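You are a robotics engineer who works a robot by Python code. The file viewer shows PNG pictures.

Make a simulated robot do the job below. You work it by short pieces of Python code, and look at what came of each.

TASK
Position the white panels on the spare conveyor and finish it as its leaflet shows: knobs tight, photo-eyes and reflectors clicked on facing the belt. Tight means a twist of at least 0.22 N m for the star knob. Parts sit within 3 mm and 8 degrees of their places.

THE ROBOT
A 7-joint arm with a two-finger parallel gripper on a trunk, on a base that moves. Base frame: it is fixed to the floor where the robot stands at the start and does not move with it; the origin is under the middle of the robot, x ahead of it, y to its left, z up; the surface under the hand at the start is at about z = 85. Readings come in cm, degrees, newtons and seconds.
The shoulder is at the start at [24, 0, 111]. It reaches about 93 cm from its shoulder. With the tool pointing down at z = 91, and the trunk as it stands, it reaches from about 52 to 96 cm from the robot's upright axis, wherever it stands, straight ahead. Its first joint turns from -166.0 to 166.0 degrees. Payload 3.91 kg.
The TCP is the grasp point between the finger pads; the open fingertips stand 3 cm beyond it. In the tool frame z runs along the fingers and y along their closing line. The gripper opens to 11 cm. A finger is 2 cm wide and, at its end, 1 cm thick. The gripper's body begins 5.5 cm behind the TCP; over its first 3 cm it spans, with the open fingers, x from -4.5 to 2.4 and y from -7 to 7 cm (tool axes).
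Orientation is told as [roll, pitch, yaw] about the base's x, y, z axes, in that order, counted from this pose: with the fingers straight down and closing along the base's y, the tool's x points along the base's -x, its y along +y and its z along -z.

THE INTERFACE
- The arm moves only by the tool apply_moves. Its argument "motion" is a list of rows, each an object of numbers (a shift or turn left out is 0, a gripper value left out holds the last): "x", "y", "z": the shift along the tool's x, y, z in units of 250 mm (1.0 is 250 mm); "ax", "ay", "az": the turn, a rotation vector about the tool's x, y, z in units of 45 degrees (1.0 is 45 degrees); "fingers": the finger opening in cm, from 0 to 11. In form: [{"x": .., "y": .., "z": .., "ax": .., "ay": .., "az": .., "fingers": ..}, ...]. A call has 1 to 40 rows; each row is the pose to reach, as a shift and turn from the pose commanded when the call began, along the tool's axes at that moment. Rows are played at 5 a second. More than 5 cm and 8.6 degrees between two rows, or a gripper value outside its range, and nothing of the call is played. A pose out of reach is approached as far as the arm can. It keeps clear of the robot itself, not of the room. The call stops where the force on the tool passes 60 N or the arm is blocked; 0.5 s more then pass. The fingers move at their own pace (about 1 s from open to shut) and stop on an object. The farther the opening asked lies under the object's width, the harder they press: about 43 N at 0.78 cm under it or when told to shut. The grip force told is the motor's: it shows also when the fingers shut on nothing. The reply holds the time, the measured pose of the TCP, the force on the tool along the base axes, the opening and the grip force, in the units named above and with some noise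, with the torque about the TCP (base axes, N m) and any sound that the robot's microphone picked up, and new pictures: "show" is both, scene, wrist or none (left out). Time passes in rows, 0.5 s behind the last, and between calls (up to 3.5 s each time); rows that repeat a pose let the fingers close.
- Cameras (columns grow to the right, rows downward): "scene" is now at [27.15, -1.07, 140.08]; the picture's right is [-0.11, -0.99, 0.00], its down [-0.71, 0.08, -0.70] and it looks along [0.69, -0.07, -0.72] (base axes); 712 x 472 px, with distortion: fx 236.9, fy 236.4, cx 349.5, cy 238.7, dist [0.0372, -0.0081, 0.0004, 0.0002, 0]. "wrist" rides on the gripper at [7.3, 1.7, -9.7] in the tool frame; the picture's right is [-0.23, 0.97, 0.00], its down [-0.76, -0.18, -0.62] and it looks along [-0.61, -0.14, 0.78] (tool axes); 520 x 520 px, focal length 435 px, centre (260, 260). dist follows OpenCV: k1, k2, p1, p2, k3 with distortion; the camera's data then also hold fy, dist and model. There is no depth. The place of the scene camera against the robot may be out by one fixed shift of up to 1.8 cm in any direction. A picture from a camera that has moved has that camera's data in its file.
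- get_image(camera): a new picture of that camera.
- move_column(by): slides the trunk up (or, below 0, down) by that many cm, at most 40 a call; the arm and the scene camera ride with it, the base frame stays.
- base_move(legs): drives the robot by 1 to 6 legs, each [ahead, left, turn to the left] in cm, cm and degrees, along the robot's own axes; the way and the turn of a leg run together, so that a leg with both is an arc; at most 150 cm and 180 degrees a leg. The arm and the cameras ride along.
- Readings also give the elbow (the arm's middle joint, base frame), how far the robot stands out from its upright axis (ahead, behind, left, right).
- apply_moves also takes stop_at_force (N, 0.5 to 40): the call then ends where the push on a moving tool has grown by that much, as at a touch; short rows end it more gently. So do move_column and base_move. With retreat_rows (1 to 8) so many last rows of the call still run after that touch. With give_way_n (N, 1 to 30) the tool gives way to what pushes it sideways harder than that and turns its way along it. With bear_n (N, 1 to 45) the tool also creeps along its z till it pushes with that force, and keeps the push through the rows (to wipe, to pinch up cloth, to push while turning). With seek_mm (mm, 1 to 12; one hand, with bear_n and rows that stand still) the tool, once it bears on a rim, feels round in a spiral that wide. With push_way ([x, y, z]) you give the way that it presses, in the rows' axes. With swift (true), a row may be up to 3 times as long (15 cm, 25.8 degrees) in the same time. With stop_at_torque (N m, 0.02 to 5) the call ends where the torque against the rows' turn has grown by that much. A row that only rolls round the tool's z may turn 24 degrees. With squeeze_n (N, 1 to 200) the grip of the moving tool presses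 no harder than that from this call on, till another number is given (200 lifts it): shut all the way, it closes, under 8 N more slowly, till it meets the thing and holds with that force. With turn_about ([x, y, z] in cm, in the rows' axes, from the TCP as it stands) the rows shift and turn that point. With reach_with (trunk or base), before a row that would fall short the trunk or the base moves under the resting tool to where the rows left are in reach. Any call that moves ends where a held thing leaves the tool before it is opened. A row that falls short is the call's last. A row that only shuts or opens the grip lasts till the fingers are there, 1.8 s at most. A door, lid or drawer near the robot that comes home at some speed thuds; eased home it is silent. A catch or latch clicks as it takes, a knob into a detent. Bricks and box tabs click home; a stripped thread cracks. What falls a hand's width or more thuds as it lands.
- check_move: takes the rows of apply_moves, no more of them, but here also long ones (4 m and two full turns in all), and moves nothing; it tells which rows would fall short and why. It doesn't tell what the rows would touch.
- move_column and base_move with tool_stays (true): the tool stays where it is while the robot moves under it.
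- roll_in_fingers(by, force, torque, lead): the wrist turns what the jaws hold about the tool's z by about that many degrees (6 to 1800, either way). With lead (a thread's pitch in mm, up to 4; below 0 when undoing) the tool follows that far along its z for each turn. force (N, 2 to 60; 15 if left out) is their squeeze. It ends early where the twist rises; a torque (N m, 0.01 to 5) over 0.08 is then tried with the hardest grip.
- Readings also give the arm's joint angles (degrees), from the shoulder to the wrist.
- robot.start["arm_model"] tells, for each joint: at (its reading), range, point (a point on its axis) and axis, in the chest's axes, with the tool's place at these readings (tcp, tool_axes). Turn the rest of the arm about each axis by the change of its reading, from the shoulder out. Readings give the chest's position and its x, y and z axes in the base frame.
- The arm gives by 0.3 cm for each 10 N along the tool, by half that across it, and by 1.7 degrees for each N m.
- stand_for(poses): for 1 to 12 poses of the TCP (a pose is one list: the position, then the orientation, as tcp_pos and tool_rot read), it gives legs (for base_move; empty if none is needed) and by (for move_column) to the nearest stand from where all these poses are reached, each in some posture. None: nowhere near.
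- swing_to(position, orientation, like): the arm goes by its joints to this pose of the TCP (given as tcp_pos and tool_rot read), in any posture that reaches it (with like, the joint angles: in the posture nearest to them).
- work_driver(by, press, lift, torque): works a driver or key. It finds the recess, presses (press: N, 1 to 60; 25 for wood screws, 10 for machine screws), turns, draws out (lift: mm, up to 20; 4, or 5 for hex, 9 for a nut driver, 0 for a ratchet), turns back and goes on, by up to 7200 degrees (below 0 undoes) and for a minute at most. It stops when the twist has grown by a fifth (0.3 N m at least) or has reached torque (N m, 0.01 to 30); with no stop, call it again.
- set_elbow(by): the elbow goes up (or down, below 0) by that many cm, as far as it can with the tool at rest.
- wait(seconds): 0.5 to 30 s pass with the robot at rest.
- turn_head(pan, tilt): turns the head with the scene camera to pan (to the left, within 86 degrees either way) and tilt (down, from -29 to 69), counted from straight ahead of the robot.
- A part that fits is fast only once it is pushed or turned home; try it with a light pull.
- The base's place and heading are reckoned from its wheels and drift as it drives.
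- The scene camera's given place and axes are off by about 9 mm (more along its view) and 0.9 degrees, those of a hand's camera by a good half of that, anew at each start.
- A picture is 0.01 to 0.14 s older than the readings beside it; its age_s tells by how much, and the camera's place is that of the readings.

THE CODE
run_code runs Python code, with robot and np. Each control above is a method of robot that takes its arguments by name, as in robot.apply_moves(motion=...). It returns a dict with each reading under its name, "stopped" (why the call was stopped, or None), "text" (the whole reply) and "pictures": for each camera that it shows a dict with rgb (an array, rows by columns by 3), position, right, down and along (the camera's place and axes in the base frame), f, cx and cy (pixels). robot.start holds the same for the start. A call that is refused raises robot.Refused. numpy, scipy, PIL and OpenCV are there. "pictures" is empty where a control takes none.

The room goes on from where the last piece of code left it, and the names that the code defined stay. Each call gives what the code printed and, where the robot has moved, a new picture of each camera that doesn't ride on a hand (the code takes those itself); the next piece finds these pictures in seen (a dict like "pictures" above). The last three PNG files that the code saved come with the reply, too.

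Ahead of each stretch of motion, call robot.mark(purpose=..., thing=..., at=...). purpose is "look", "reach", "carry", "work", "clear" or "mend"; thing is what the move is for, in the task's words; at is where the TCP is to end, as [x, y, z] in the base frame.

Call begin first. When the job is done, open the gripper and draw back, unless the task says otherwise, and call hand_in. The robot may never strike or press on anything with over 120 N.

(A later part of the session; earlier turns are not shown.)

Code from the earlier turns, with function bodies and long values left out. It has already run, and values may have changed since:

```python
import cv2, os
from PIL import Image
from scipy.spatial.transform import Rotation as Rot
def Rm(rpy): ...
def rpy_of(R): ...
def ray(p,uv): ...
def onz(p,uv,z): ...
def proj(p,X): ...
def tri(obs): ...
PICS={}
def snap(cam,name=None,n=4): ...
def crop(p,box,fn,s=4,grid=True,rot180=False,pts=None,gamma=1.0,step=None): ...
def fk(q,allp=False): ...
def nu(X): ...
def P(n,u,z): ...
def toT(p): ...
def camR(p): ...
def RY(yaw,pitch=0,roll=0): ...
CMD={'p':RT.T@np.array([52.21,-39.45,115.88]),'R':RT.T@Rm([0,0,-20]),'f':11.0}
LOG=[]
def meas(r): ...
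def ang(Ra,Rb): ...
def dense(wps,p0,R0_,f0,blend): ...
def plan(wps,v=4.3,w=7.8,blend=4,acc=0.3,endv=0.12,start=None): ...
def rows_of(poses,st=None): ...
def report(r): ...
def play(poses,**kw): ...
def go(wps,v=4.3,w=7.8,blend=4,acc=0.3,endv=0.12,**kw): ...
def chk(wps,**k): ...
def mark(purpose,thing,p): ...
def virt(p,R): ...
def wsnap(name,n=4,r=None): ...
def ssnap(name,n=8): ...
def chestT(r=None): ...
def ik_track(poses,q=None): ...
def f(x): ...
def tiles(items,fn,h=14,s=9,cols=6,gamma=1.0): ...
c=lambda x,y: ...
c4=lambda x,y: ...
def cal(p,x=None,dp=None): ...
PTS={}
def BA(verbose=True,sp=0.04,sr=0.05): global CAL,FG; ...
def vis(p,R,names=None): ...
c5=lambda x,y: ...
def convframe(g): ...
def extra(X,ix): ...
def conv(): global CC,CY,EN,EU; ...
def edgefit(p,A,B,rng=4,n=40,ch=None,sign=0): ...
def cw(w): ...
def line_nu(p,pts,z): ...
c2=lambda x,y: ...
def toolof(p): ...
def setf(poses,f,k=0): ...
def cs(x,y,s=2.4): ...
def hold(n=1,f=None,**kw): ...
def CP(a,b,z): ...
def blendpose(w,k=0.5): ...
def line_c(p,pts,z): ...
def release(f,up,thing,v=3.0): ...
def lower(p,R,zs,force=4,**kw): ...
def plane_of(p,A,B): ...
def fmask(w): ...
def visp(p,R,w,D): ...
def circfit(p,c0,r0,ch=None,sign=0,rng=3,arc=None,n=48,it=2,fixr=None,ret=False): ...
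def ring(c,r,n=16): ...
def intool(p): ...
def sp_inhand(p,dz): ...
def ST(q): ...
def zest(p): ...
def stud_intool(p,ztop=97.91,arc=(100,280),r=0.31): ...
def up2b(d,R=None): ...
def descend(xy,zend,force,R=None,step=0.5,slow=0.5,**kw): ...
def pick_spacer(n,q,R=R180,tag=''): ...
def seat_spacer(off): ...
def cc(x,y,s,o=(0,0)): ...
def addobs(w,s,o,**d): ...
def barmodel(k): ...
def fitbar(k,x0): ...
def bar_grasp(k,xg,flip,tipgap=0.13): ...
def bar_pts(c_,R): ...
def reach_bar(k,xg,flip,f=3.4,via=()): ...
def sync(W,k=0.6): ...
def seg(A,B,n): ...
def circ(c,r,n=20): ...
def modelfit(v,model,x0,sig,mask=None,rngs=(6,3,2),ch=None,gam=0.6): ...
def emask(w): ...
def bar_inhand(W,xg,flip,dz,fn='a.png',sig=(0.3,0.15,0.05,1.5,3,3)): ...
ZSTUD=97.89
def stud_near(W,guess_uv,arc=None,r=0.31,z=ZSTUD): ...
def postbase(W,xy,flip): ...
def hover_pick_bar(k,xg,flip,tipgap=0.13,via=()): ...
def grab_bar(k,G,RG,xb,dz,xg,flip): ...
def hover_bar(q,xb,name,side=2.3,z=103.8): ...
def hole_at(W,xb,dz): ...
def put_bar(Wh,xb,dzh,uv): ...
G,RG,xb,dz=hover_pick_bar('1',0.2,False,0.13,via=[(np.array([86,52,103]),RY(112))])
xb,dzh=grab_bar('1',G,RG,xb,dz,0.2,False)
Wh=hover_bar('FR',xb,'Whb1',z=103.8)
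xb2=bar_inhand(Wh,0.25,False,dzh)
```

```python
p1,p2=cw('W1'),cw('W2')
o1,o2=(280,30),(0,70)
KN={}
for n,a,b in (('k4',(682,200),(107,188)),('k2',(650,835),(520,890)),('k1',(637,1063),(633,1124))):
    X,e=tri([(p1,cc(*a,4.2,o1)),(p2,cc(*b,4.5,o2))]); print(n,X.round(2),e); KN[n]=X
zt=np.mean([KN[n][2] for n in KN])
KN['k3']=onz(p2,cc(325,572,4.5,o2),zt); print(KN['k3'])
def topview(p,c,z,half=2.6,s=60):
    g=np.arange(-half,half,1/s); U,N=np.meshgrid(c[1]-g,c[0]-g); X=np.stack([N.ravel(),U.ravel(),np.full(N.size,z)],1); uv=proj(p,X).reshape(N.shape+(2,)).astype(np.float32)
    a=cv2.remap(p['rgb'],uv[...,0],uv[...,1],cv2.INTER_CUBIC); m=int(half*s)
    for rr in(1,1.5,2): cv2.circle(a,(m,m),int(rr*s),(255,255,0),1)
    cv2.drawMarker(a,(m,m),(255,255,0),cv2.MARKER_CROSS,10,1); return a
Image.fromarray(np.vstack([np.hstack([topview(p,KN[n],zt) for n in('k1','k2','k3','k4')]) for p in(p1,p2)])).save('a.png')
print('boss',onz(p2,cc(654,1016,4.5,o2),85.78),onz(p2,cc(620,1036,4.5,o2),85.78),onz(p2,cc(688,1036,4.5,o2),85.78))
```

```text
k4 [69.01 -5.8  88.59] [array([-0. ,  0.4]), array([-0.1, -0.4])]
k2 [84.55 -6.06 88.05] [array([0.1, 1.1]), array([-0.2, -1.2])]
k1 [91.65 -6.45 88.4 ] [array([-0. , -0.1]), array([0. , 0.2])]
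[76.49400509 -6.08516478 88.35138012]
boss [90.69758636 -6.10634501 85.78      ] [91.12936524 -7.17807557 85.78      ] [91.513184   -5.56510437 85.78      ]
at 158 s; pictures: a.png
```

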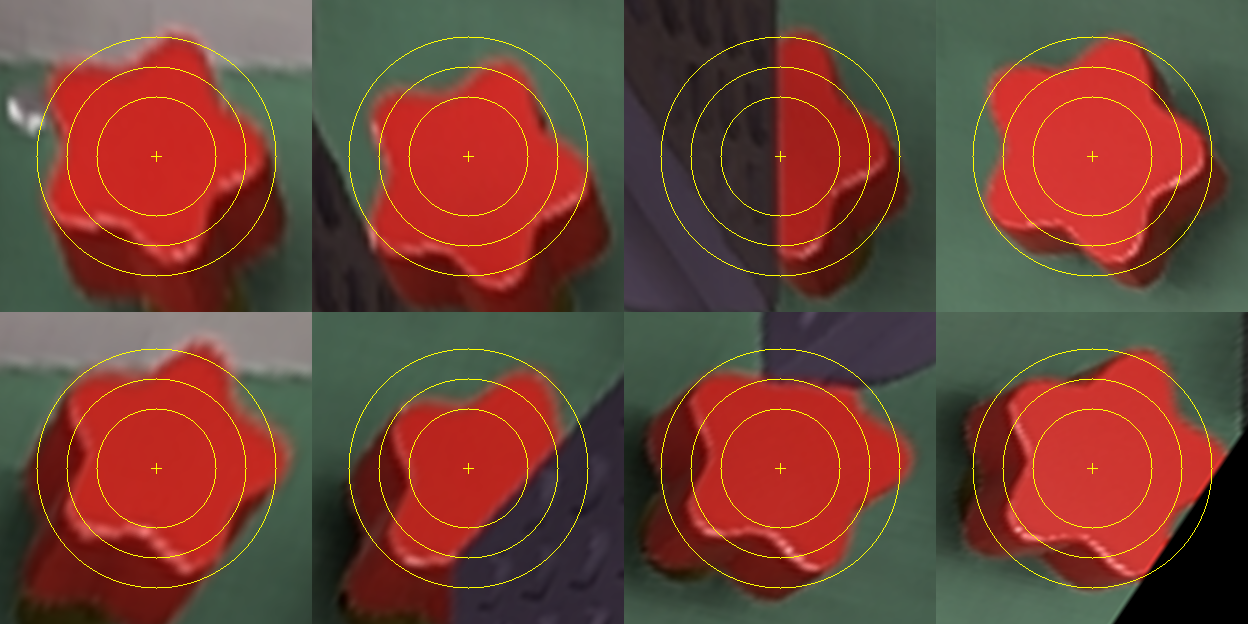

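```python
def star(z=0,n=60,r0=1.72,a=0.28):
    th=np.linspace(0,2*np.pi,n,endpoint=False); f=lambda t:np.stack([(r0+a*np.cos(5*t))*np.cos(t),(r0+a*np.cos(5*t))*np.sin(t),0*t+z],1)
    A=f(th);B=f(th+1e-3)-A; return list(zip(A,B/np.linalg.norm(B,axis=1)[:,None]))
KN=dict(k1=np.array([91.62,-6.3,88.8]),k2=np.array([84.12,-6.15,88.8]),k3=np.array([76.62,-6.0,88.8]),k4=np.array([69.12,-5.85,88.8]))
RK=RY(124.5); ZK=89.95
def hover_knob(n,via=()):
    G=np.r_[KN[n][:2],ZK]; mark('reach','star knob',G)
    go(list(via)+[(np.r_[G[:2],max(102.5,CMD['p'][2]-1)],RK),(G+[0,0,3.0],RK)],blend=5,endv=0.1,acc=0.25)
    W=wsnap('Wp'+n); print(toolof(W)[0].round(2)); return W
Wk=hover_knob('k1')
v=intool(Wk); dz=88.8-zest(Wk); Rz=lambda a:Rot.from_euler('z',a,degrees=True).as_matrix()
pts=np.array([Rz(-91.5-124.5)@m[0]+[0,0,dz] for m in star()])
crop(Wk,(0,0,520,420),'a.png',s=2.6,pts=proj(v,pts))
```

```text
t 161.0 pos [91.59 -6.38 92.81] rpy [  0.    0.1 124.6] | cmd [91.62 -6.3  92.95] [  0.    0.  124.5] | F [ 0.1 -0.5  0.2] M [0.06 0.   0.01] grip 5.63 0.2 | q [-2.8, 94.8, 94.4, 71.1, 84.0, 87.4, -12.5] trunk [-63.3, 4.9] stopped: None
   >> joints allow a turn about the tool's z of: [180.0, -160.0]
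[91.6  -6.56 92.78]
at 161 s; pictures: scene, a.png
```

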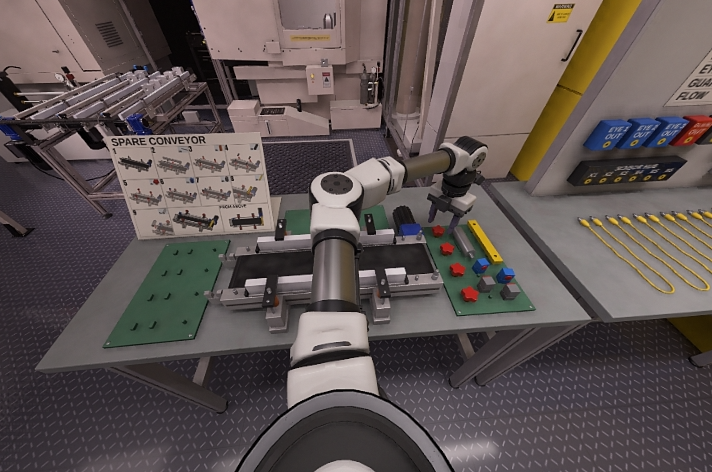

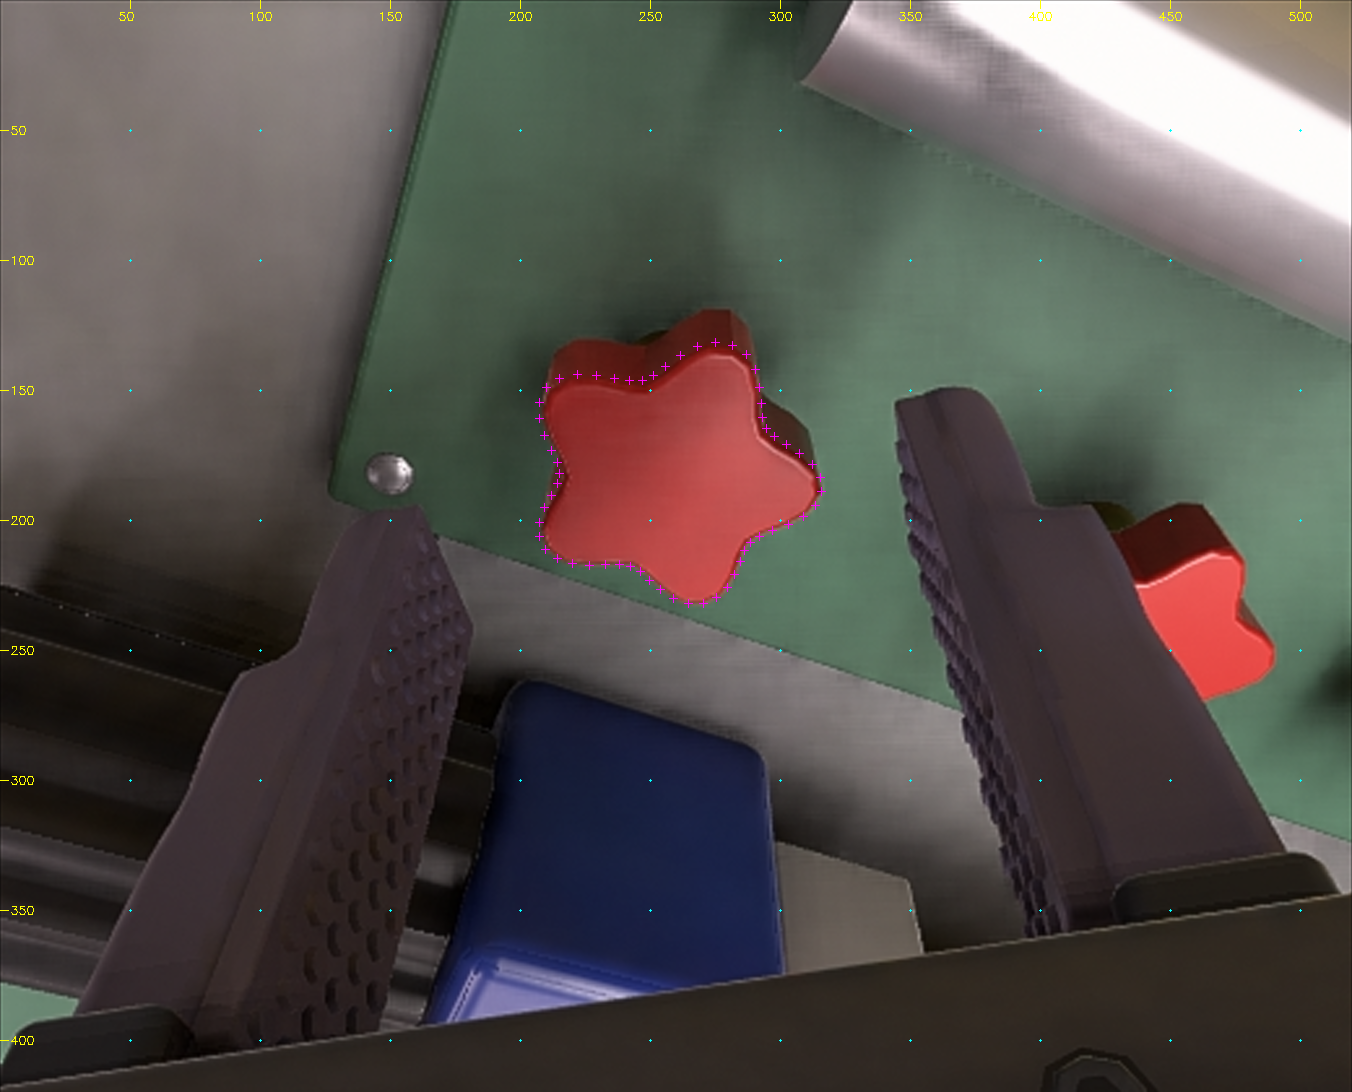

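```python
RED=(1,-0.5,-0.5)
def starfit(v,c,th,r0,a,mask=None,sz=0.003,rngs=(4,2.5,2)):
    return modelfit(v,star(0,80,r0,a),[c[0],c[1],c[2],0,0,th],(0.3,0.3,sz,0.05,0.05,4),mask,rngs=rngs,ch=(0.7,0.5,0.3),gam=1.0)
v=intool(Wk); dz=88.8-zest(Wk)
for r0,a in((1.72,0.28),(1.66,0.30),(1.63,0.31),(1.68,0.32),(1.65,0.33),(1.62,0.28)):
    x,e,n,pts=starfit(v,[0.08,0,dz],144,r0,a); print(r0,a,x.round(2),round(e,2),n)
x,e,n,pts=starfit(v,[0.08,0,dz],144,1.66,0.30)
crop(Wk,(195,110,330,245),'a.png',s=7,pts=pts)
ob=[(cal(Wk),proj(v,x[:3])[0])]
for w,c0 in(('W1',[91.62,-6.3,88.8]),('W2',[91.62,-6.3,88.8])):
    y,e,n,_=starfit(cw(w),c0,-91.5,1.66,0.30,rngs=(2,1.5,1.5)); print(w,y.round(2),e,n); ob.append((cw(w),proj(cw(w),y[:3])[0]))
print(tri(ob),tri(ob[1:]))
print('rivet',onz(cal(Wk),cc(389,473,2.6),85.74),PTS['rivRfl'])
```

```text
1.72 0.28 [  0.1   -0.07  -4.05   0.    -0.01 144.87] 0.7 76
1.66 0.3 [  0.09   0.01  -4.05   0.    -0.01 144.06] 0.5 80
1.63 0.31 [  0.04  -0.    -4.05   0.    -0.01 144.38] 0.51 80
1.68 0.32 [  0.08  -0.02  -4.05   0.    -0.01 144.38] 0.62 80
1.65 0.33 [  0.04  -0.01  -4.05   0.    -0.01 144.36] 0.64 80
1.62 0.28 [  0.04  -0.    -4.05   0.01  -0.01 144.2 ] 0.27 80
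W1 [ 91.35  -6.43  88.8    0.     0.   -91.88] 0.2051445819593245 80
W2 [ 91.44  -6.37  88.8    0.    -0.   -91.57] 0.27713273394715093 79
(array([91.51478251, -6.42147723, 88.67313569]), [array([-0.1,  0.8]), array([-0.3,  0.3]), array([ 0.1, -0.3])]) (array([91.46188853, -6.3999224 , 88.73181071]), [array([0. , 0.3]), array([-0. , -0.3])])
rivet [95.25218359 -3.52246415 85.74      ] [95.11600212 -3.34292673 85.74000214]
at 161 s; pictures: a.png
```

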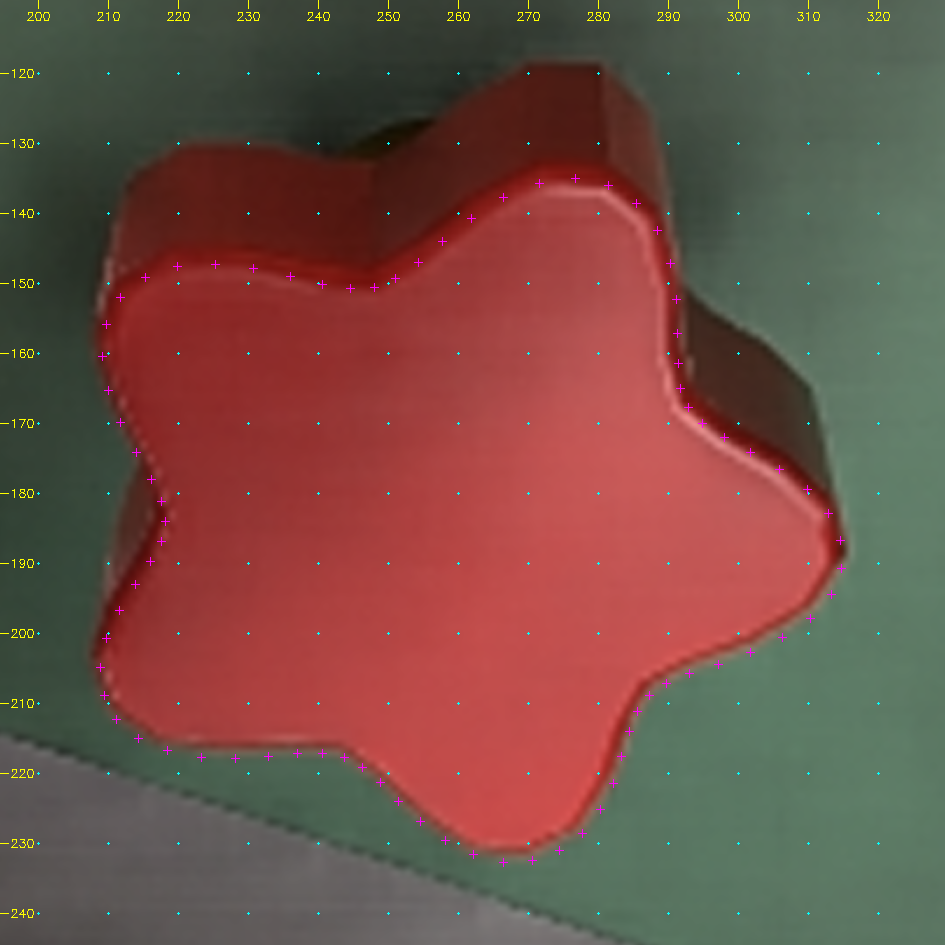

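```python
ZKT=88.75
def knob_intool(W,dz,th=144,c=(0,0),fn=None,sz=0.003):
    v=intool(W); best=None
    for dx in(0,-0.15,0.15):
        out=starfit(v,[c[0]+dx,c[1],dz],th,1.62,0.28,emask(W['grip']),sz=sz); sc=out[2]/(0.4+out[1])
        if best is None or sc>best[0]: best=(sc,out)
    x,e,n,pts=best[1]; print('knob in tool',x[[0,1,2,5]].round(2),round(e,2),n)
    if fn: crop(W,(170,70,350,290),fn,s=4.5,pts=pts)
    return x
def grab_knob(n,Wk):
    x=knob_intool(Wk,ZKT-zest(Wk)); assert np.abs(x[:2]).max()<0.45
    p0=CMD['p'].copy(); d=up2b(x[:2]); R=CMD['R']
    r=play([(p0+d*min(1,t*2.5)-[0,0,3.0*t],R,CMD['f']) for t in(0.15,0.31,0.47,0.63,0.79,0.92,1.0)],stop_at_force=5); assert r['stopped'] is None
    r=hold(1,0.0); assert 3.3<r['grip_width']<4.1
    W=wsnap('Wg'+n); dz=ZKT-zest(W); x=knob_intool(W,dz); return x,dz
def carry_knob(n,q,x,dz,via=()):
    H=np.r_[ST(q)[:2],106.6]-up2b(x[:2]); mark('carry','star knob',np.r_[H[:2],102.0])
    go([(np.r_[CMD['p'][:2],107.5],RK)]+list(via)+[(H+[0,0,1.5],RK),(H,RK)],blend=[7]+[5]*len(via)+[0.75],acc=0.25)
    W=wsnap('Wh'+n); x=knob_intool(W,dz,fn=None); p=cal(W); uv=proj(p,PTS['stud'+q])[0]; print('pred',uv.round(1),toolof(W)[0].round(2))
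    v=intool(W); pts=proj(v,np.array([Rz(x[5])@m[0]+x[:3] for m in star(0,40,1.62,0.28)]))
    crop(W,(170,70,350,290),'a.png',s=4.5,pts=np.vstack([pts,proj(p,ring(PTS['stud'+q],0.31,8))])); return W,x,uv
xk,dzk=grab_knob('k1',Wk)
Wh,xk,uv=carry_knob('k1','FR',xk,dzk)
```

```text
knob in tool [  0.06  -0.01  -4.1  144.2 ] 0.25 80
t 162.9 pos [91.86 -6.2  89.83] rpy [  0.    0.1 124.6] | cmd [91.59 -6.24 89.95] [  0.    0.  124.5] | F [ 0.1  0.  -0.8] M [ 0.01 -0.03 -0.01] grip 5.63 0.0 | q [-2.8, 92.6, 96.1, 71.1, 85.6, 85.1, -12.5] trunk [-63.3, 4.9] stopped: None
   >> joints allow a turn about the tool's z of: [180.0, -160.0]
t 164.1 pos [91.82 -6.22 89.82] rpy [  0.1   0.1 124.6] | cmd [91.59 -6.24 89.95] [  0.    0.  124.5] | F [-1.6 -1.   0.6] M [-0.03  0.01  0.02] grip 3.7 42.5 | q [-2.8, 92.5, 96.1, 71.1, 85.5, 85.1, -12.5] trunk [-63.3, 4.9] stopped: None
   >> mean force: [-0.21, 0.08, 0.33]
   >> joints allow a turn about the tool's z of: [180.0, -160.0]
knob in tool [  0.07  -0.02  -1.07 142.4 ] 0.23 62
t 167.1 pos [ 89.02  16.1  106.57] rpy [  0.1   0.  124.6] | cmd [ 89.05  16.1  106.6 ] [  0.    0.  124.5] | F [-0.2  0.3 -1.1] M [ 0.03 -0.01 -0.01] grip 3.7 43.0 | q [-36.8, 104.0, 80.4, 95.2, 74.9, 98.1, -5.3] trunk [-63.3, 4.9] stopped: None
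   >> joints allow a turn about the tool's z of: [180.0, -170.0]
knob in tool [ -0.02  -0.02  -0.96 142.3 ] 0.16 62
pred [259.5 136.1] [ 89.17  16.02 106.42]
at 167 s; pictures: scene, a.png
```

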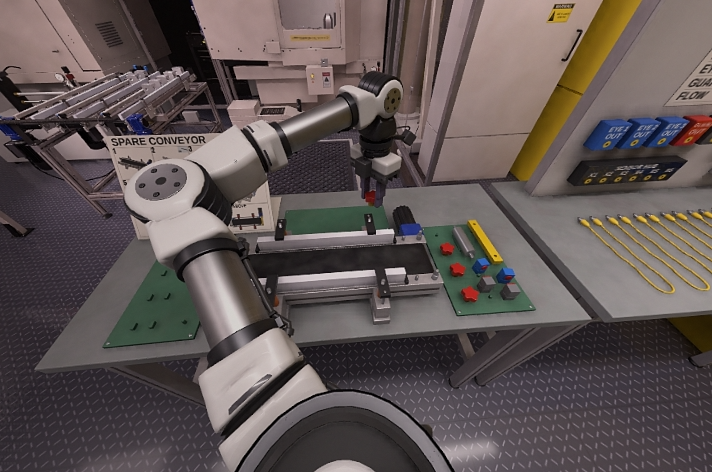

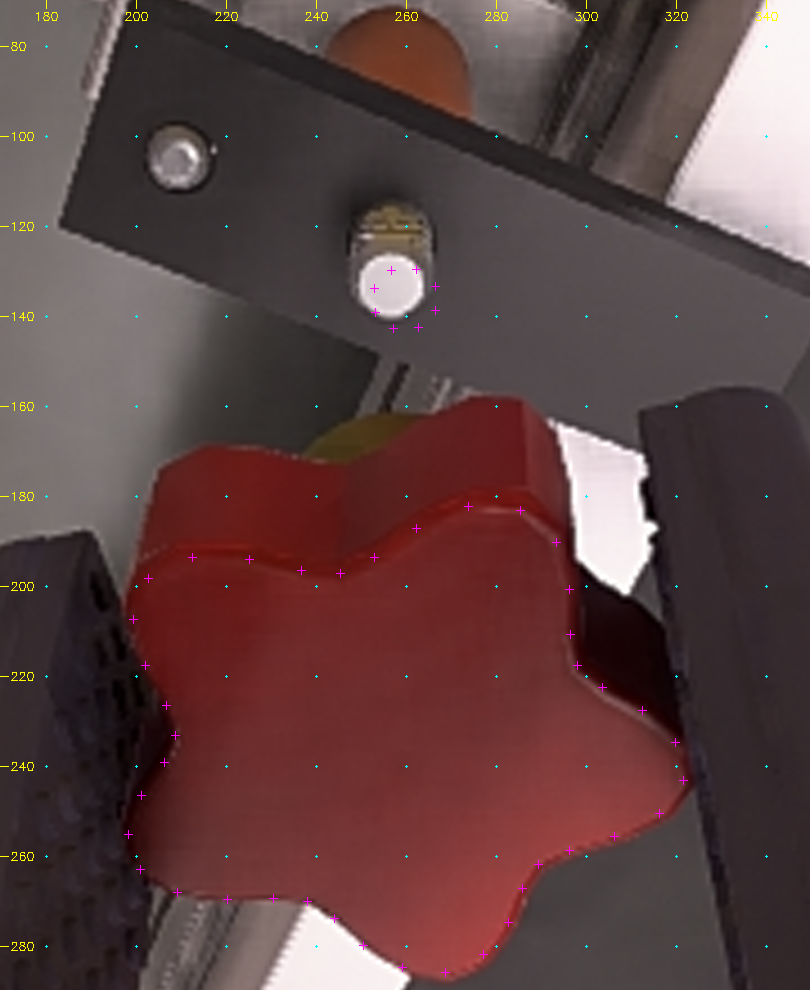

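```python
def set_knob(Wh,xk,dzk,uv):
    hh=hole_at(Wh,xk,(dzk*2+xk[2])/3); cS,v=stud_near(Wh,uv); off=cS-hh; print('stud',cS.round(2),proj(v,cS).round(1),'knob',hh.round(2),'move',up2b(off).round(2))
    xy=CMD['p']+up2b(off); zt=ZSTUD+3.0-hh[2]
    zs=list(np.arange(CMD['p'][2]-0.5,zt+0.5,-0.5))+list(np.arange(zt+0.3,zt-1.25,-0.15))
    r=lower(xy,CMD['R'],zs,4)
    if r['stopped']: CMD['p'][:2]=xy[:2]
    W=wsnap('Wsk'); z=(toolof(W)[0][2]+W['meas'][0][2])/2; print('boss bottom',round(z-3.0+hh[2],2),'stud top',ZSTUD); CMD['p'][2]=z
    crop(W,(140,70,380,330),'a.png',s=3.6); crop(ssnap('Sk',4),(250,180,420,320),'b.png',s=6); return r,W
r,W=set_knob(Wh,xk,dzk,(256.7,133))
```

```text
stud [ 0.06 -0.07 -8.64] [[256.4 133. ]] knob [ 0.02 -0.03 -1.03] move [0.02 0.05 0.  ]
t 171.2 pos [ 89.04  16.17 101.21] rpy [ -0.1   0.1 124.6] | cmd [ 89.04  16.17 101.21] [  0.    0.  124.5] | F [ 0.2  1.1 -0.3] M [ 0.1  -0.06  0.03] grip 3.66 43.1 | q [-37.5, 100.4, 84.5, 98.3, 79.0, 93.9, -6.2] trunk [-63.3, 5.0] stopped: stopped in row 18: the force on the tool changed by as much as was asked; the commanded pose now lies on the row's line, as far along as the tool got
   >> joints allow a turn about the tool's z of: [180.0, -170.0]
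   >> stopped in row 18: the force on the tool changed by as much as was asked; the commanded pose now lies on the row's line, as far along as the tool got
boss bottom 97.14 stud top 97.89
at 171 s; pictures: scene, a.png, b.png
```

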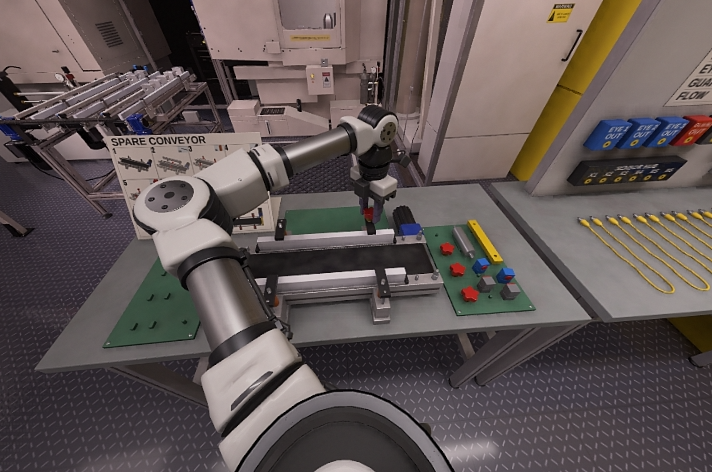

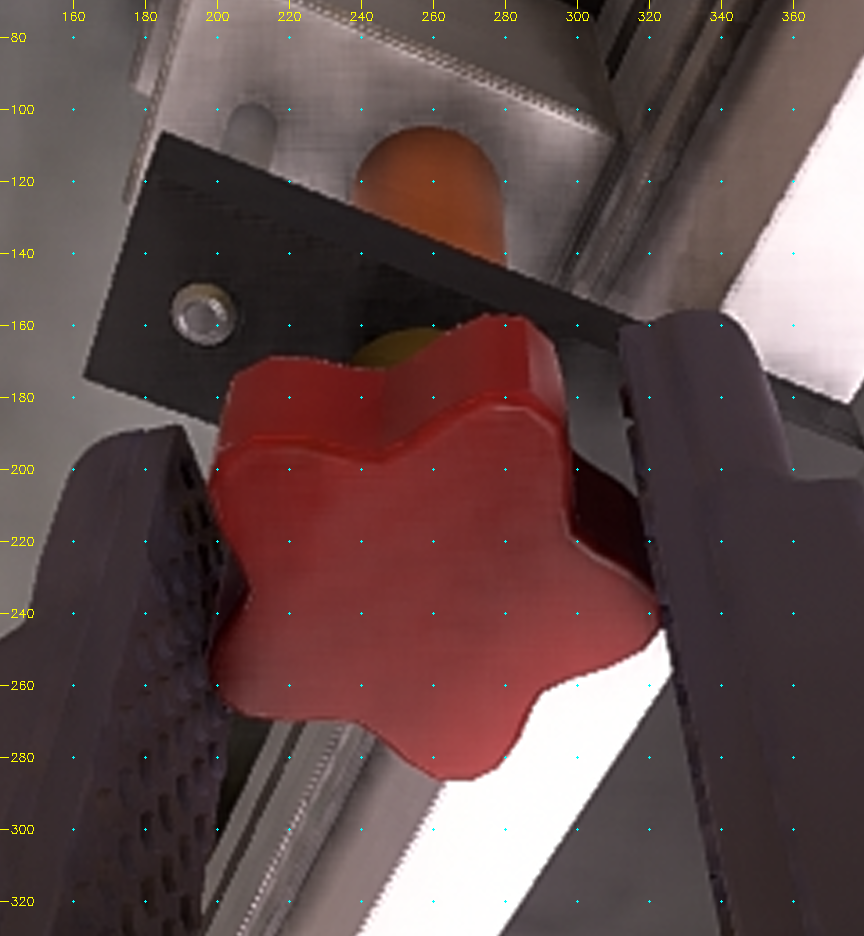

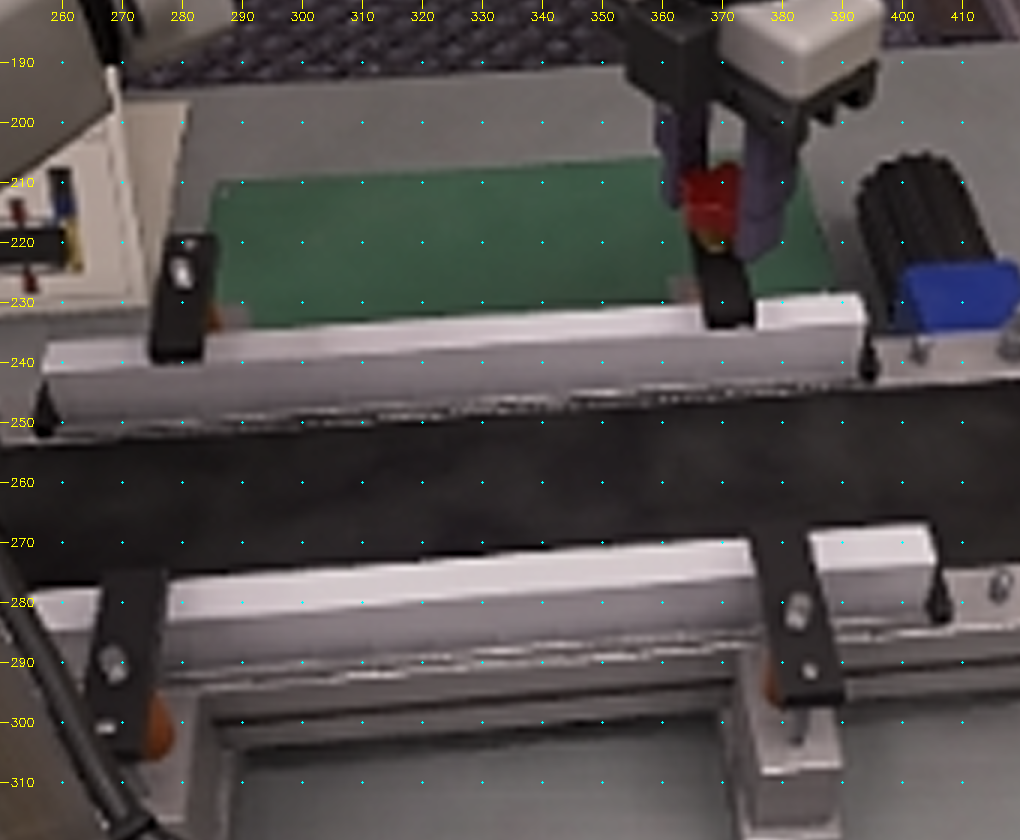

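```python
def after(r):
    LOG.append(r); p,R=meas(r); CMD.update(p=p,R=R,f=r['grip_width']); report(r)
mark('work','star knob',CMD['p']-[0,0,0.4])
r=robot.roll_in_fingers(by=1440,force=15,torque=0.30,lead=2.0); after(r)
print({k:v for k,v in r.items() if k not in('text','pictures')})
W=wsnap('Wt1'); print(toolof(W)[0].round(2),rpy_of(toolof(W)[1]).round(1)); crop(W,(100,50,420,350),'a.png',s=3.2); crop(ssnap('Sk',4),(250,180,420,320),'b.png',s=6)
```

```text
t 234.7 pos [ 89.1   16.23 100.82] rpy [ -0.6  -0.1 -36.2] | cmd [ 89.1   16.23 100.82] [ -0.6  -0.1 -36.2] | F [ 0.3 -0.2  0.1] M [ 0.    0.02 -0.01] grip 5.71 0.0 | q [-37.4, 97.3, 82.4, 98.4, 81.3, 96.0, 154.3] trunk [-63.3, 5.0] stopped: None
   >> mean force: [-0.11, 0.1, -0.02]
   >> fingers rolled: 1060.0
   >> strokes: 7
{'stopped': None, 'time': 234.7, 'tcp_pos': [89.28, -15.22, 100.82], 'tool_rot': [-0.6, -0.1, -56.2], 'force': [0.2, -0.3, 0.1], 'mean force': [-0.11, 0.1, -0.02], 'moment': [0.01, 0.02, -0.01], 'grip_width': 5.71, 'finger_force': 0.0, 'joint angles': [-37.4, 97.3, 82.4, 98.4, 81.3, 96.0, 154.3], 'elbow': [80.91, 19.99, 116.82], 'trunk travel left (down, up)': [-63.3, 5.0], 'robot x, y, heading': [23.17, 20.63, -20.2], 'stands out': [79.6, 34.0, 34.0, 34.0], 'chest position': [36.44, 16.05, 111.7], 'chest axes': [[0.9398, -0.3418, 0.0], [0.3418, 0.9398, 0.0], [0.0, 0.0, 1.0]], 'head pan, tilt': [-6.0, 45.8], 'fingers rolled': 1060.0, 'strokes': 7}
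[ 89.18  16.1  100.78] [ -0.5  -0.2 -36.2]
at 235 s; pictures: scene, a.png, b.png
```

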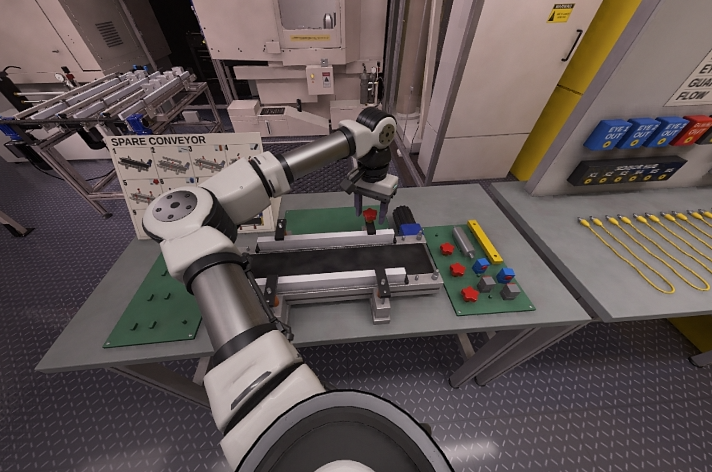

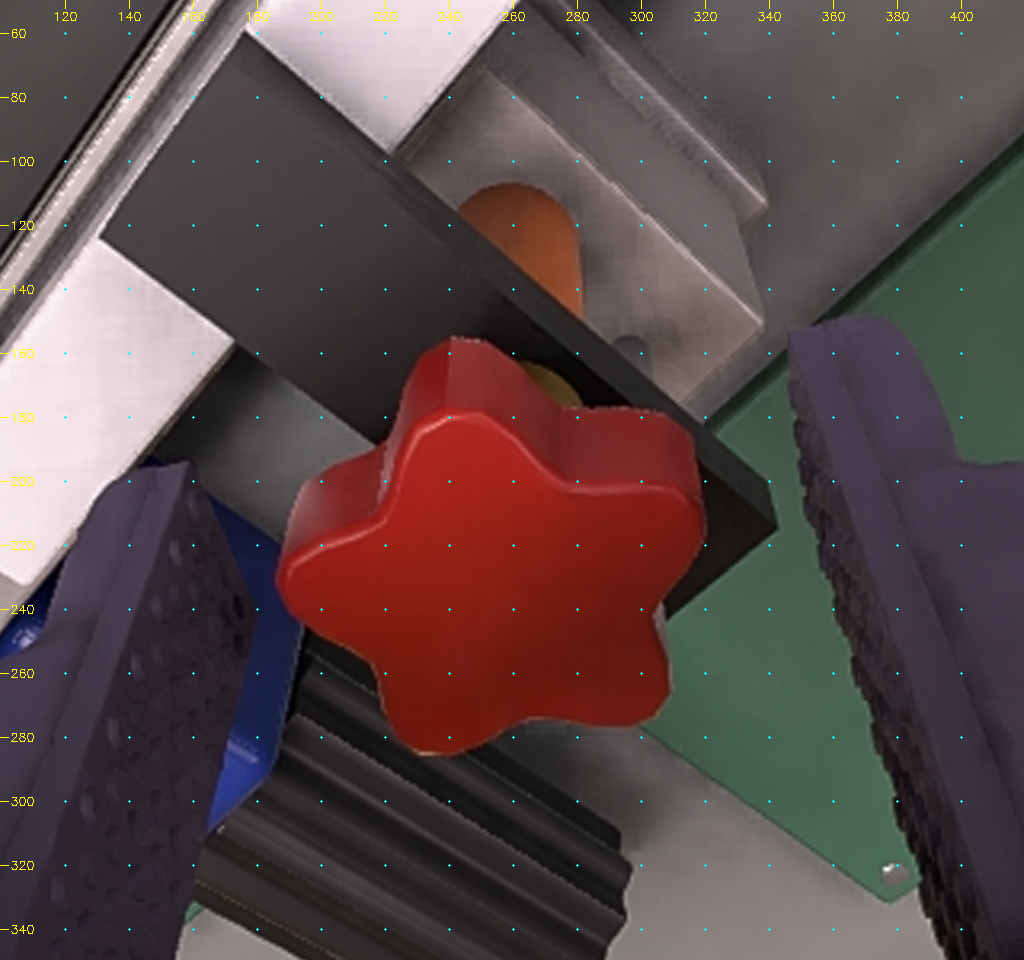

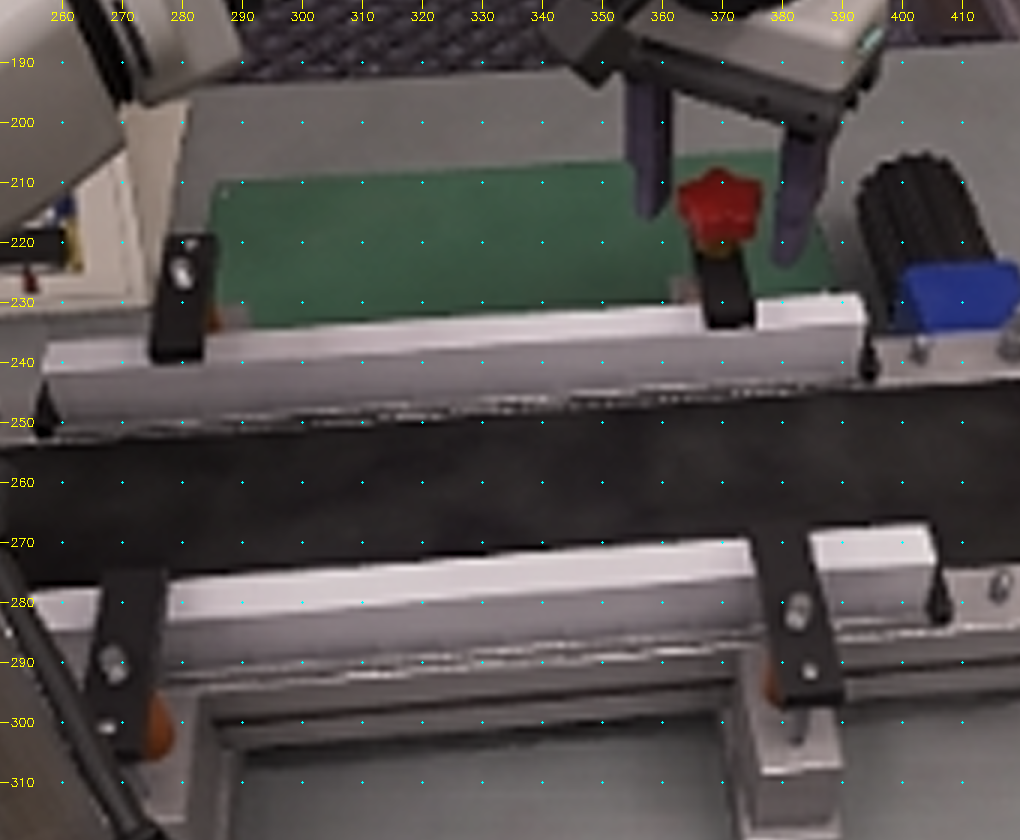

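```python
print(r['text'])
best=None
for th in range(0,72,12):
    out=starfit(intool(W),[0,0,99.75-zest(W)],th,1.62,0.28,emask(W['grip']),sz=0.003); sc=out[2]/(0.4+out[1])
    if best is None or sc>best[0]: best=(sc,out)
print(best[1][:3],zest(W))
```

```text
time: 234.7
tcp_pos: [89.28, -15.22, 100.82]
tool_rot: [-0.6, -0.1, -56.2]
force: [0.2, -0.3, 0.1]
mean force: [-0.11, 0.1, -0.02]
moment: [0.01, 0.02, -0.01]
grip_width: 5.71
finger_force: 0.0
joint angles: [-37.4, 97.3, 82.4, 98.4, 81.3, 96.0, 154.3]
elbow: [80.91, 19.99, 116.82]
trunk travel left (down, up): [-63.3, 5.0]
robot x, y, heading: [23.17, 20.63, -20.2]
stands out: [79.6, 34.0, 34.0, 34.0]
chest position: [36.44, 16.05, 111.7]
chest axes: [[0.9398, -0.3418, 0.0], [0.3418, 0.9398, 0.0], [0.0, 0.0, 1.0]]
head pan, tilt: [-6.0, 45.8]
fingers rolled: 1060.0
strokes: 7
(array([ 0.11982319, -0.00960378, -1.05526124, -0.00795218, -0.00563739,
       35.01397415]), 0.4958761168150599, 79) 100.80613029156684
at 235 s; pictures: none, as the robot has not moved
```

```python
mark('work','star knob',CMD['p']-[0,0,0.05])
r=robot.roll_in_fingers(by=540,force=15,torque=0.30,lead=1.25); after(r)
W=wsnap('Wt1b'); print(toolof(W)[0].round(2),rpy_of(toolof(W)[1]).round(1)); crop(W,(100,50,420,350),'a.png',s=3.2)
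def knob_any(W,ztop=99.75):
    best=None
    for th in range(0,72,9):
        out=starfit(intool(W),[0,0,ztop-zest(W)],th,1.62,0.28,emask(W['grip']),sz=0.003); sc=out[2]/(0.4+out[1])
        if best is None or sc>best[0]: best=(sc,out)
    x=best[1][0]; print('knob',x[[0,1,2,5]].round(2),'lobe heading',round((x[5]+rpy_of(toolof(W)[1])[2])%72,1),round(best[1][1],2)); return x
knob_any(PICS['Wt1']); knob_any(W)
```

```text
t 290.1 pos [ 89.    16.13 100.68] rpy [  0.6  -0.3 149.8] | cmd [ 89.    16.13 100.68] [  0.6  -0.3 149.8] | F [-1.3 -0.3  0. ] M [0.02 0.02 0.  ] grip 5.72 0.0 | q [-37.7, 109.9, 93.5, 98.3, 70.1, 83.8, -28.7] trunk [-63.3, 5.0] stopped: the twist at the wrist rose to the torque asked for
   >> mean force: [0.13, -0.2, 0.02]
   >> fingers rolled: 402.0
   >> strokes: 6
   >> stopped: the twist at the wrist rose to the torque asked for
[ 88.97  16.14 100.57] [  0.5  -0.2 149.8]
knob [ 0.12 -0.01 -1.06 35.01] lobe heading 70.8 0.5
knob [-0.03 -0.12 -0.89 23.5 ] lobe heading 29.3 0.38
at 290 s; pictures: scene, a.png
```

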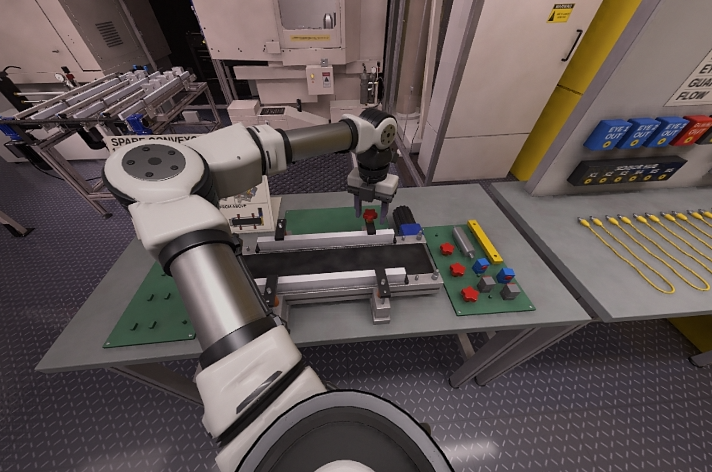

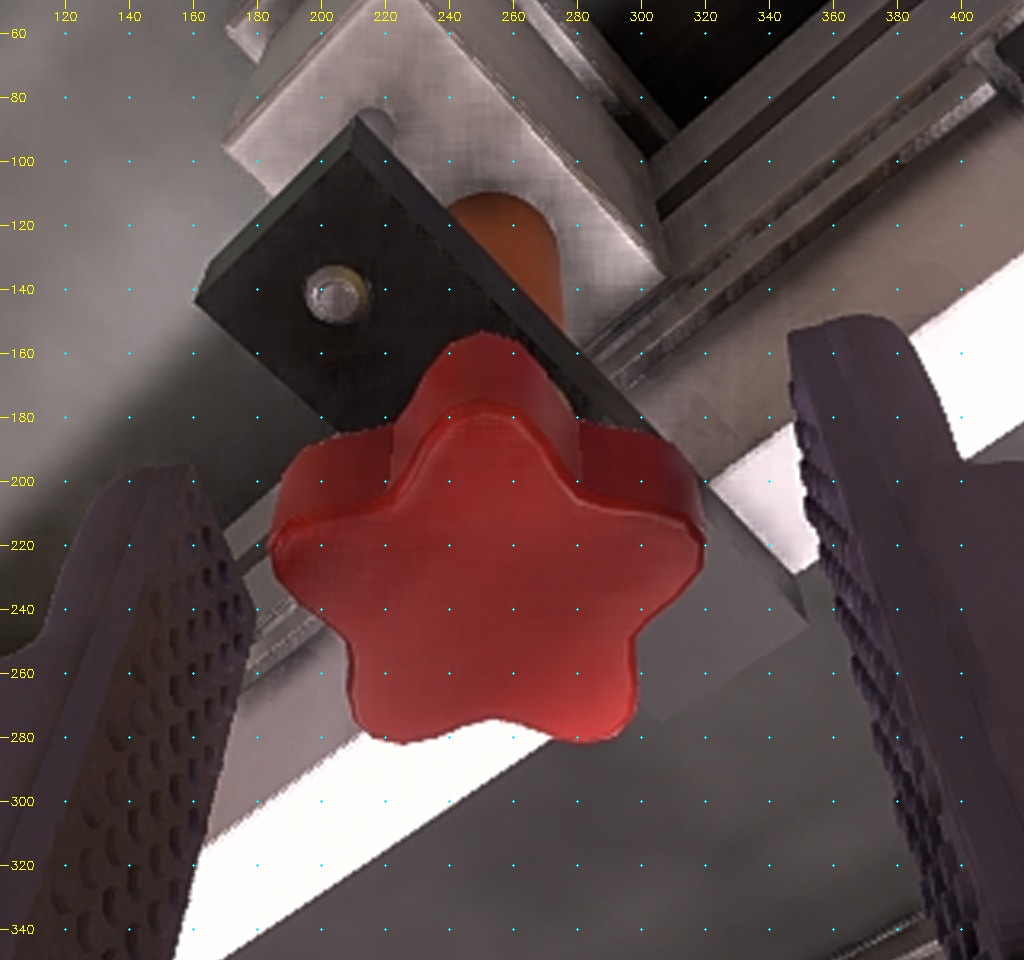

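```python
p1=cw('W1'); o1=(280,30)
def z1(xy,z): return onz(p1,cc(*xy,4.2,o1),z).round(2)
print('refl A bottom',z1((77,219),85.75),z1((192,202),85.75)); print('refl B bottom',z1((314,297),85.75),z1((428,273),85.75))
print('eye A bottom',z1((51,442),85.75),z1((156,442),85.75)); print('eye B bottom',z1((269,563),85.75),z1((376,537),85.75))
for z in (89.4,89.75,90.0,90.4):
    print(z,'reflA top',[z1(q,z)[:2].tolist() for q in((92,283),(213,263),(219,374),(104,391))],'eyeA top',[z1(q,z)[:2].tolist() for q in((58,519),(173,517),(167,611),(57,613))])
print('roller',[z1(q,87.6) for q in((307,797),(441,788),(332,1092),(452,1078))])
print('yellow',[z1(q,87.4) for q in((113,786),(179,1165),(51,726),(154,711))])
print('pegs',[z1(q,86.4) for q in((52,296),(341,233),(360,521))])
crop(PICS['W2'],(0,110,110,345),'a.png',s=4.5,gamma=0.8)
```

```text
refl A bottom [ 67.5  -17.05  85.75] [ 67.72 -14.69  85.75]
refl B bottom [ 70.25 -12.44  85.75] [ 70.31 -10.05  85.75]
eye A bottom [ 72.1  -18.49  85.75] [ 72.65 -16.2   85.75]
eye B bottom [ 76.19 -14.09  85.75] [ 76.11 -11.61  85.75]
89.4 reflA top [[67.61, -17.03], [67.78, -14.72], [69.95, -14.89], [69.76, -17.17]] eyeA top [[72.23, -18.57], [72.75, -16.23], [74.88, -16.68], [74.37, -19.0]]
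89.75 reflA top [[67.49, -17.03], [67.66, -14.75], [69.81, -14.92], [69.62, -17.17]] eyeA top [[72.07, -18.56], [72.58, -16.24], [74.68, -16.69], [74.18, -18.98]]
90.0 reflA top [[67.41, -17.03], [67.57, -14.76], [69.71, -14.94], [69.52, -17.17]] eyeA top [[71.95, -18.55], [72.46, -16.25], [74.55, -16.69], [74.05, -18.97]]
90.4 reflA top [[67.27, -17.04], [67.43, -14.8], [69.54, -14.97], [69.36, -17.18]] eyeA top [[71.76, -18.54], [72.26, -16.27], [74.33, -16.7], [73.84, -18.96]]
roller [array([ 81.65, -14.08,  87.6 ]), array([ 82.15, -10.88,  87.6 ]), array([ 91.61, -14.42,  87.6 ]), array([ 91.86, -11.15,  87.6 ])]
yellow [array([ 80.36, -18.63,  87.4 ]), array([ 93.65, -18.97,  87.4 ]), array([ 78.34, -19.78,  87.4 ]), array([ 78.5 , -17.33,  87.4 ])]
pegs [array([ 68.71, -17.85,  86.4 ]), array([ 68.83, -11.86,  86.4 ]), array([ 75.29, -12.02,  86.4 ])]
at 290 s; pictures: a.png
```

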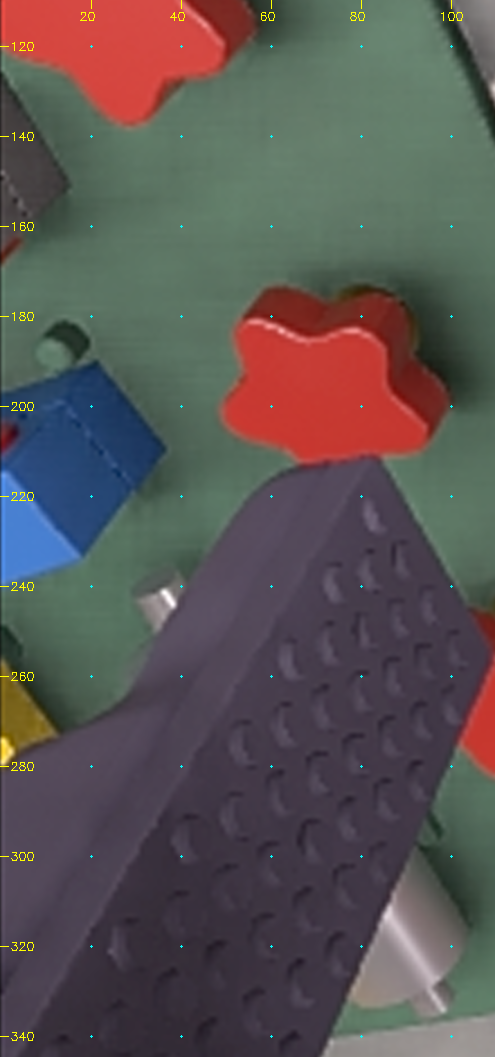

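```python
KN=dict(k2=np.array([84.03,-6.25,ZKT]),k3=np.array([76.53,-6.08,ZKT]),k4=np.array([69.03,-5.92,ZKT]))
def chk_poses(ps): 
    return robot.check_move(motion=rows_of([(np.array(p,float),RY(y),CMD['f']) for p,y in ps]))['text']
for q,ys in(('FL',304),('NL',296),('NR',252)):
    S_=ST(q); up=CMD['p']+[0,0,5]
    path=[(up,149.8),(np.r_[KN['k2'][:2],103],232.5),(np.r_[KN['k2'][:2],90],232.5),(np.r_[KN['k2'][:2],107],232.5),(np.r_[S_[:2],106.6],ys),(np.r_[S_[:2],101.2],ys)]+[(np.r_[S_[:2],101.0],ys-a) for a in range(36,325,36)]
    print(q,chk_poses(path))
```

```text
FL every row is in reach
NL every row is in reach
NR would fall short: row 14, 15 (row 14: joint 2, 7 at its end (1 is at the shoulder); short by 0.2 cm and 49.0 degrees; another posture of the arm reaches the last pose; with reach_with the robot looks for a place from which the rows are in reach)
at 290 s; pictures: scene
```

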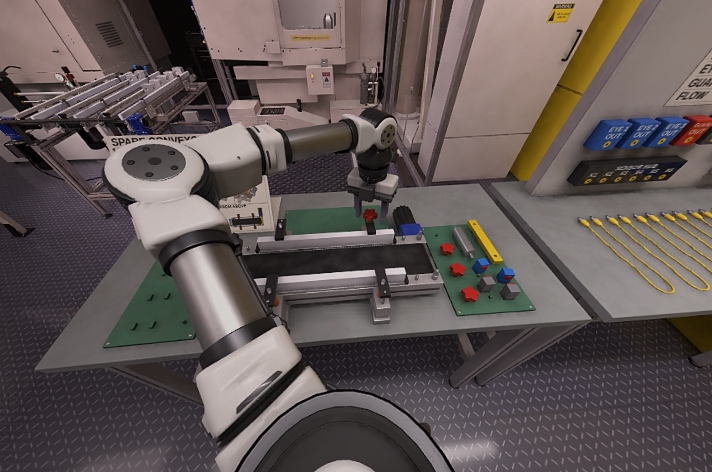

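```python
CMD['p']=(toolof(W)[0]+W['meas'][0])/2; CMD['R']=RY(149.8,-0.12,0.28); CMD['f']=5.7
def rise(up,thing):
    mark('clear',thing,CMD['p']+[0,0,up]); return go([(CMD['p']+[0,0,up],RY(rpy_of(CMD['R'])[2]))],v=3,acc=0.4,endv=0.3)
def syncR(W,k=0.6):
    tR=toolof(W)[1]; d=Rot.from_matrix(tR@CMD['R'].T).as_rotvec(); print('syncR',np.degrees(d).round(2))
    if np.degrees(np.linalg.norm(d))>0.25: CMD['R']=Rot.from_rotvec(d*k).as_matrix()@CMD['R']
def hover_knob(n,yaw,via=()):
    G=np.r_[KN[n][:2],ZK]; mark('reach','star knob',G); R=RY(yaw)
    go(list(via)+[(np.r_[G[:2],103.0],R),(G+[0,0,3.0],R)],blend=5,endv=0.1,acc=0.25)
    W=wsnap('Wp'+n); print(toolof(W)[0].round(2),rpy_of(toolof(W)[1]).round(2)); sync(W,0.5); syncR(W)
    th=(-91.7-yaw)%72; x=knob_intool(W,ZKT-zest(W),th=th,fn=None)
    v=intool(W); crop(W,(60,0,460,360),'a.png',s=2.6,pts=proj(v,np.array([Rz(x[5])@m[0]+x[:3] for m in star(0,40,1.62,0.28)]))); return W,x
r=rise(3.6,'star knob')
Wk,xk=hover_knob('k2',232.5)
```

```text
t 291.1 pos [ 89.05  16.23 104.27] rpy [  0.6  -0.2 149.8] | cmd [ 88.98  16.14 104.23] [  0.    0.  149.8] | F [ 0.1 -0.1  0.2] M [-0.    0.04  0.02] grip 5.72 0.1 | q [-38.0, 109.4, 88.1, 96.7, 69.9, 89.4, -28.7] trunk [-63.3, 5.0] stopped: None
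   >> joints allow a turn about the tool's z of: [200.0, -150.0]
t 295.0 pos [84.17 -6.12 93.1 ] rpy [  -0.1   -0.2 -127.6] | cmd [84.03 -6.25 92.95] [   0.     0.  -127.5] | F [0.5 0.4 0.4] M [-0.    0.04 -0.01] grip 5.72 0.1 | q [-6.7, 103.9, 102.0, 88.8, 75.4, 78.5, -131.6] trunk [-63.3, 5.0] stopped: None
   >> joints allow a turn about the tool's z of: [300.0, -40.0]
[84.04 -6.31 92.93] [  -0.12   -0.28 -127.6 ]
sync [0.08 0.04 0.06]
syncR [-0.15  0.27 -0.1 ]
knob in tool [ 0.09 -0.09 -4.56 36.16] 0.22 80
at 295 s; pictures: scene, a.png
```

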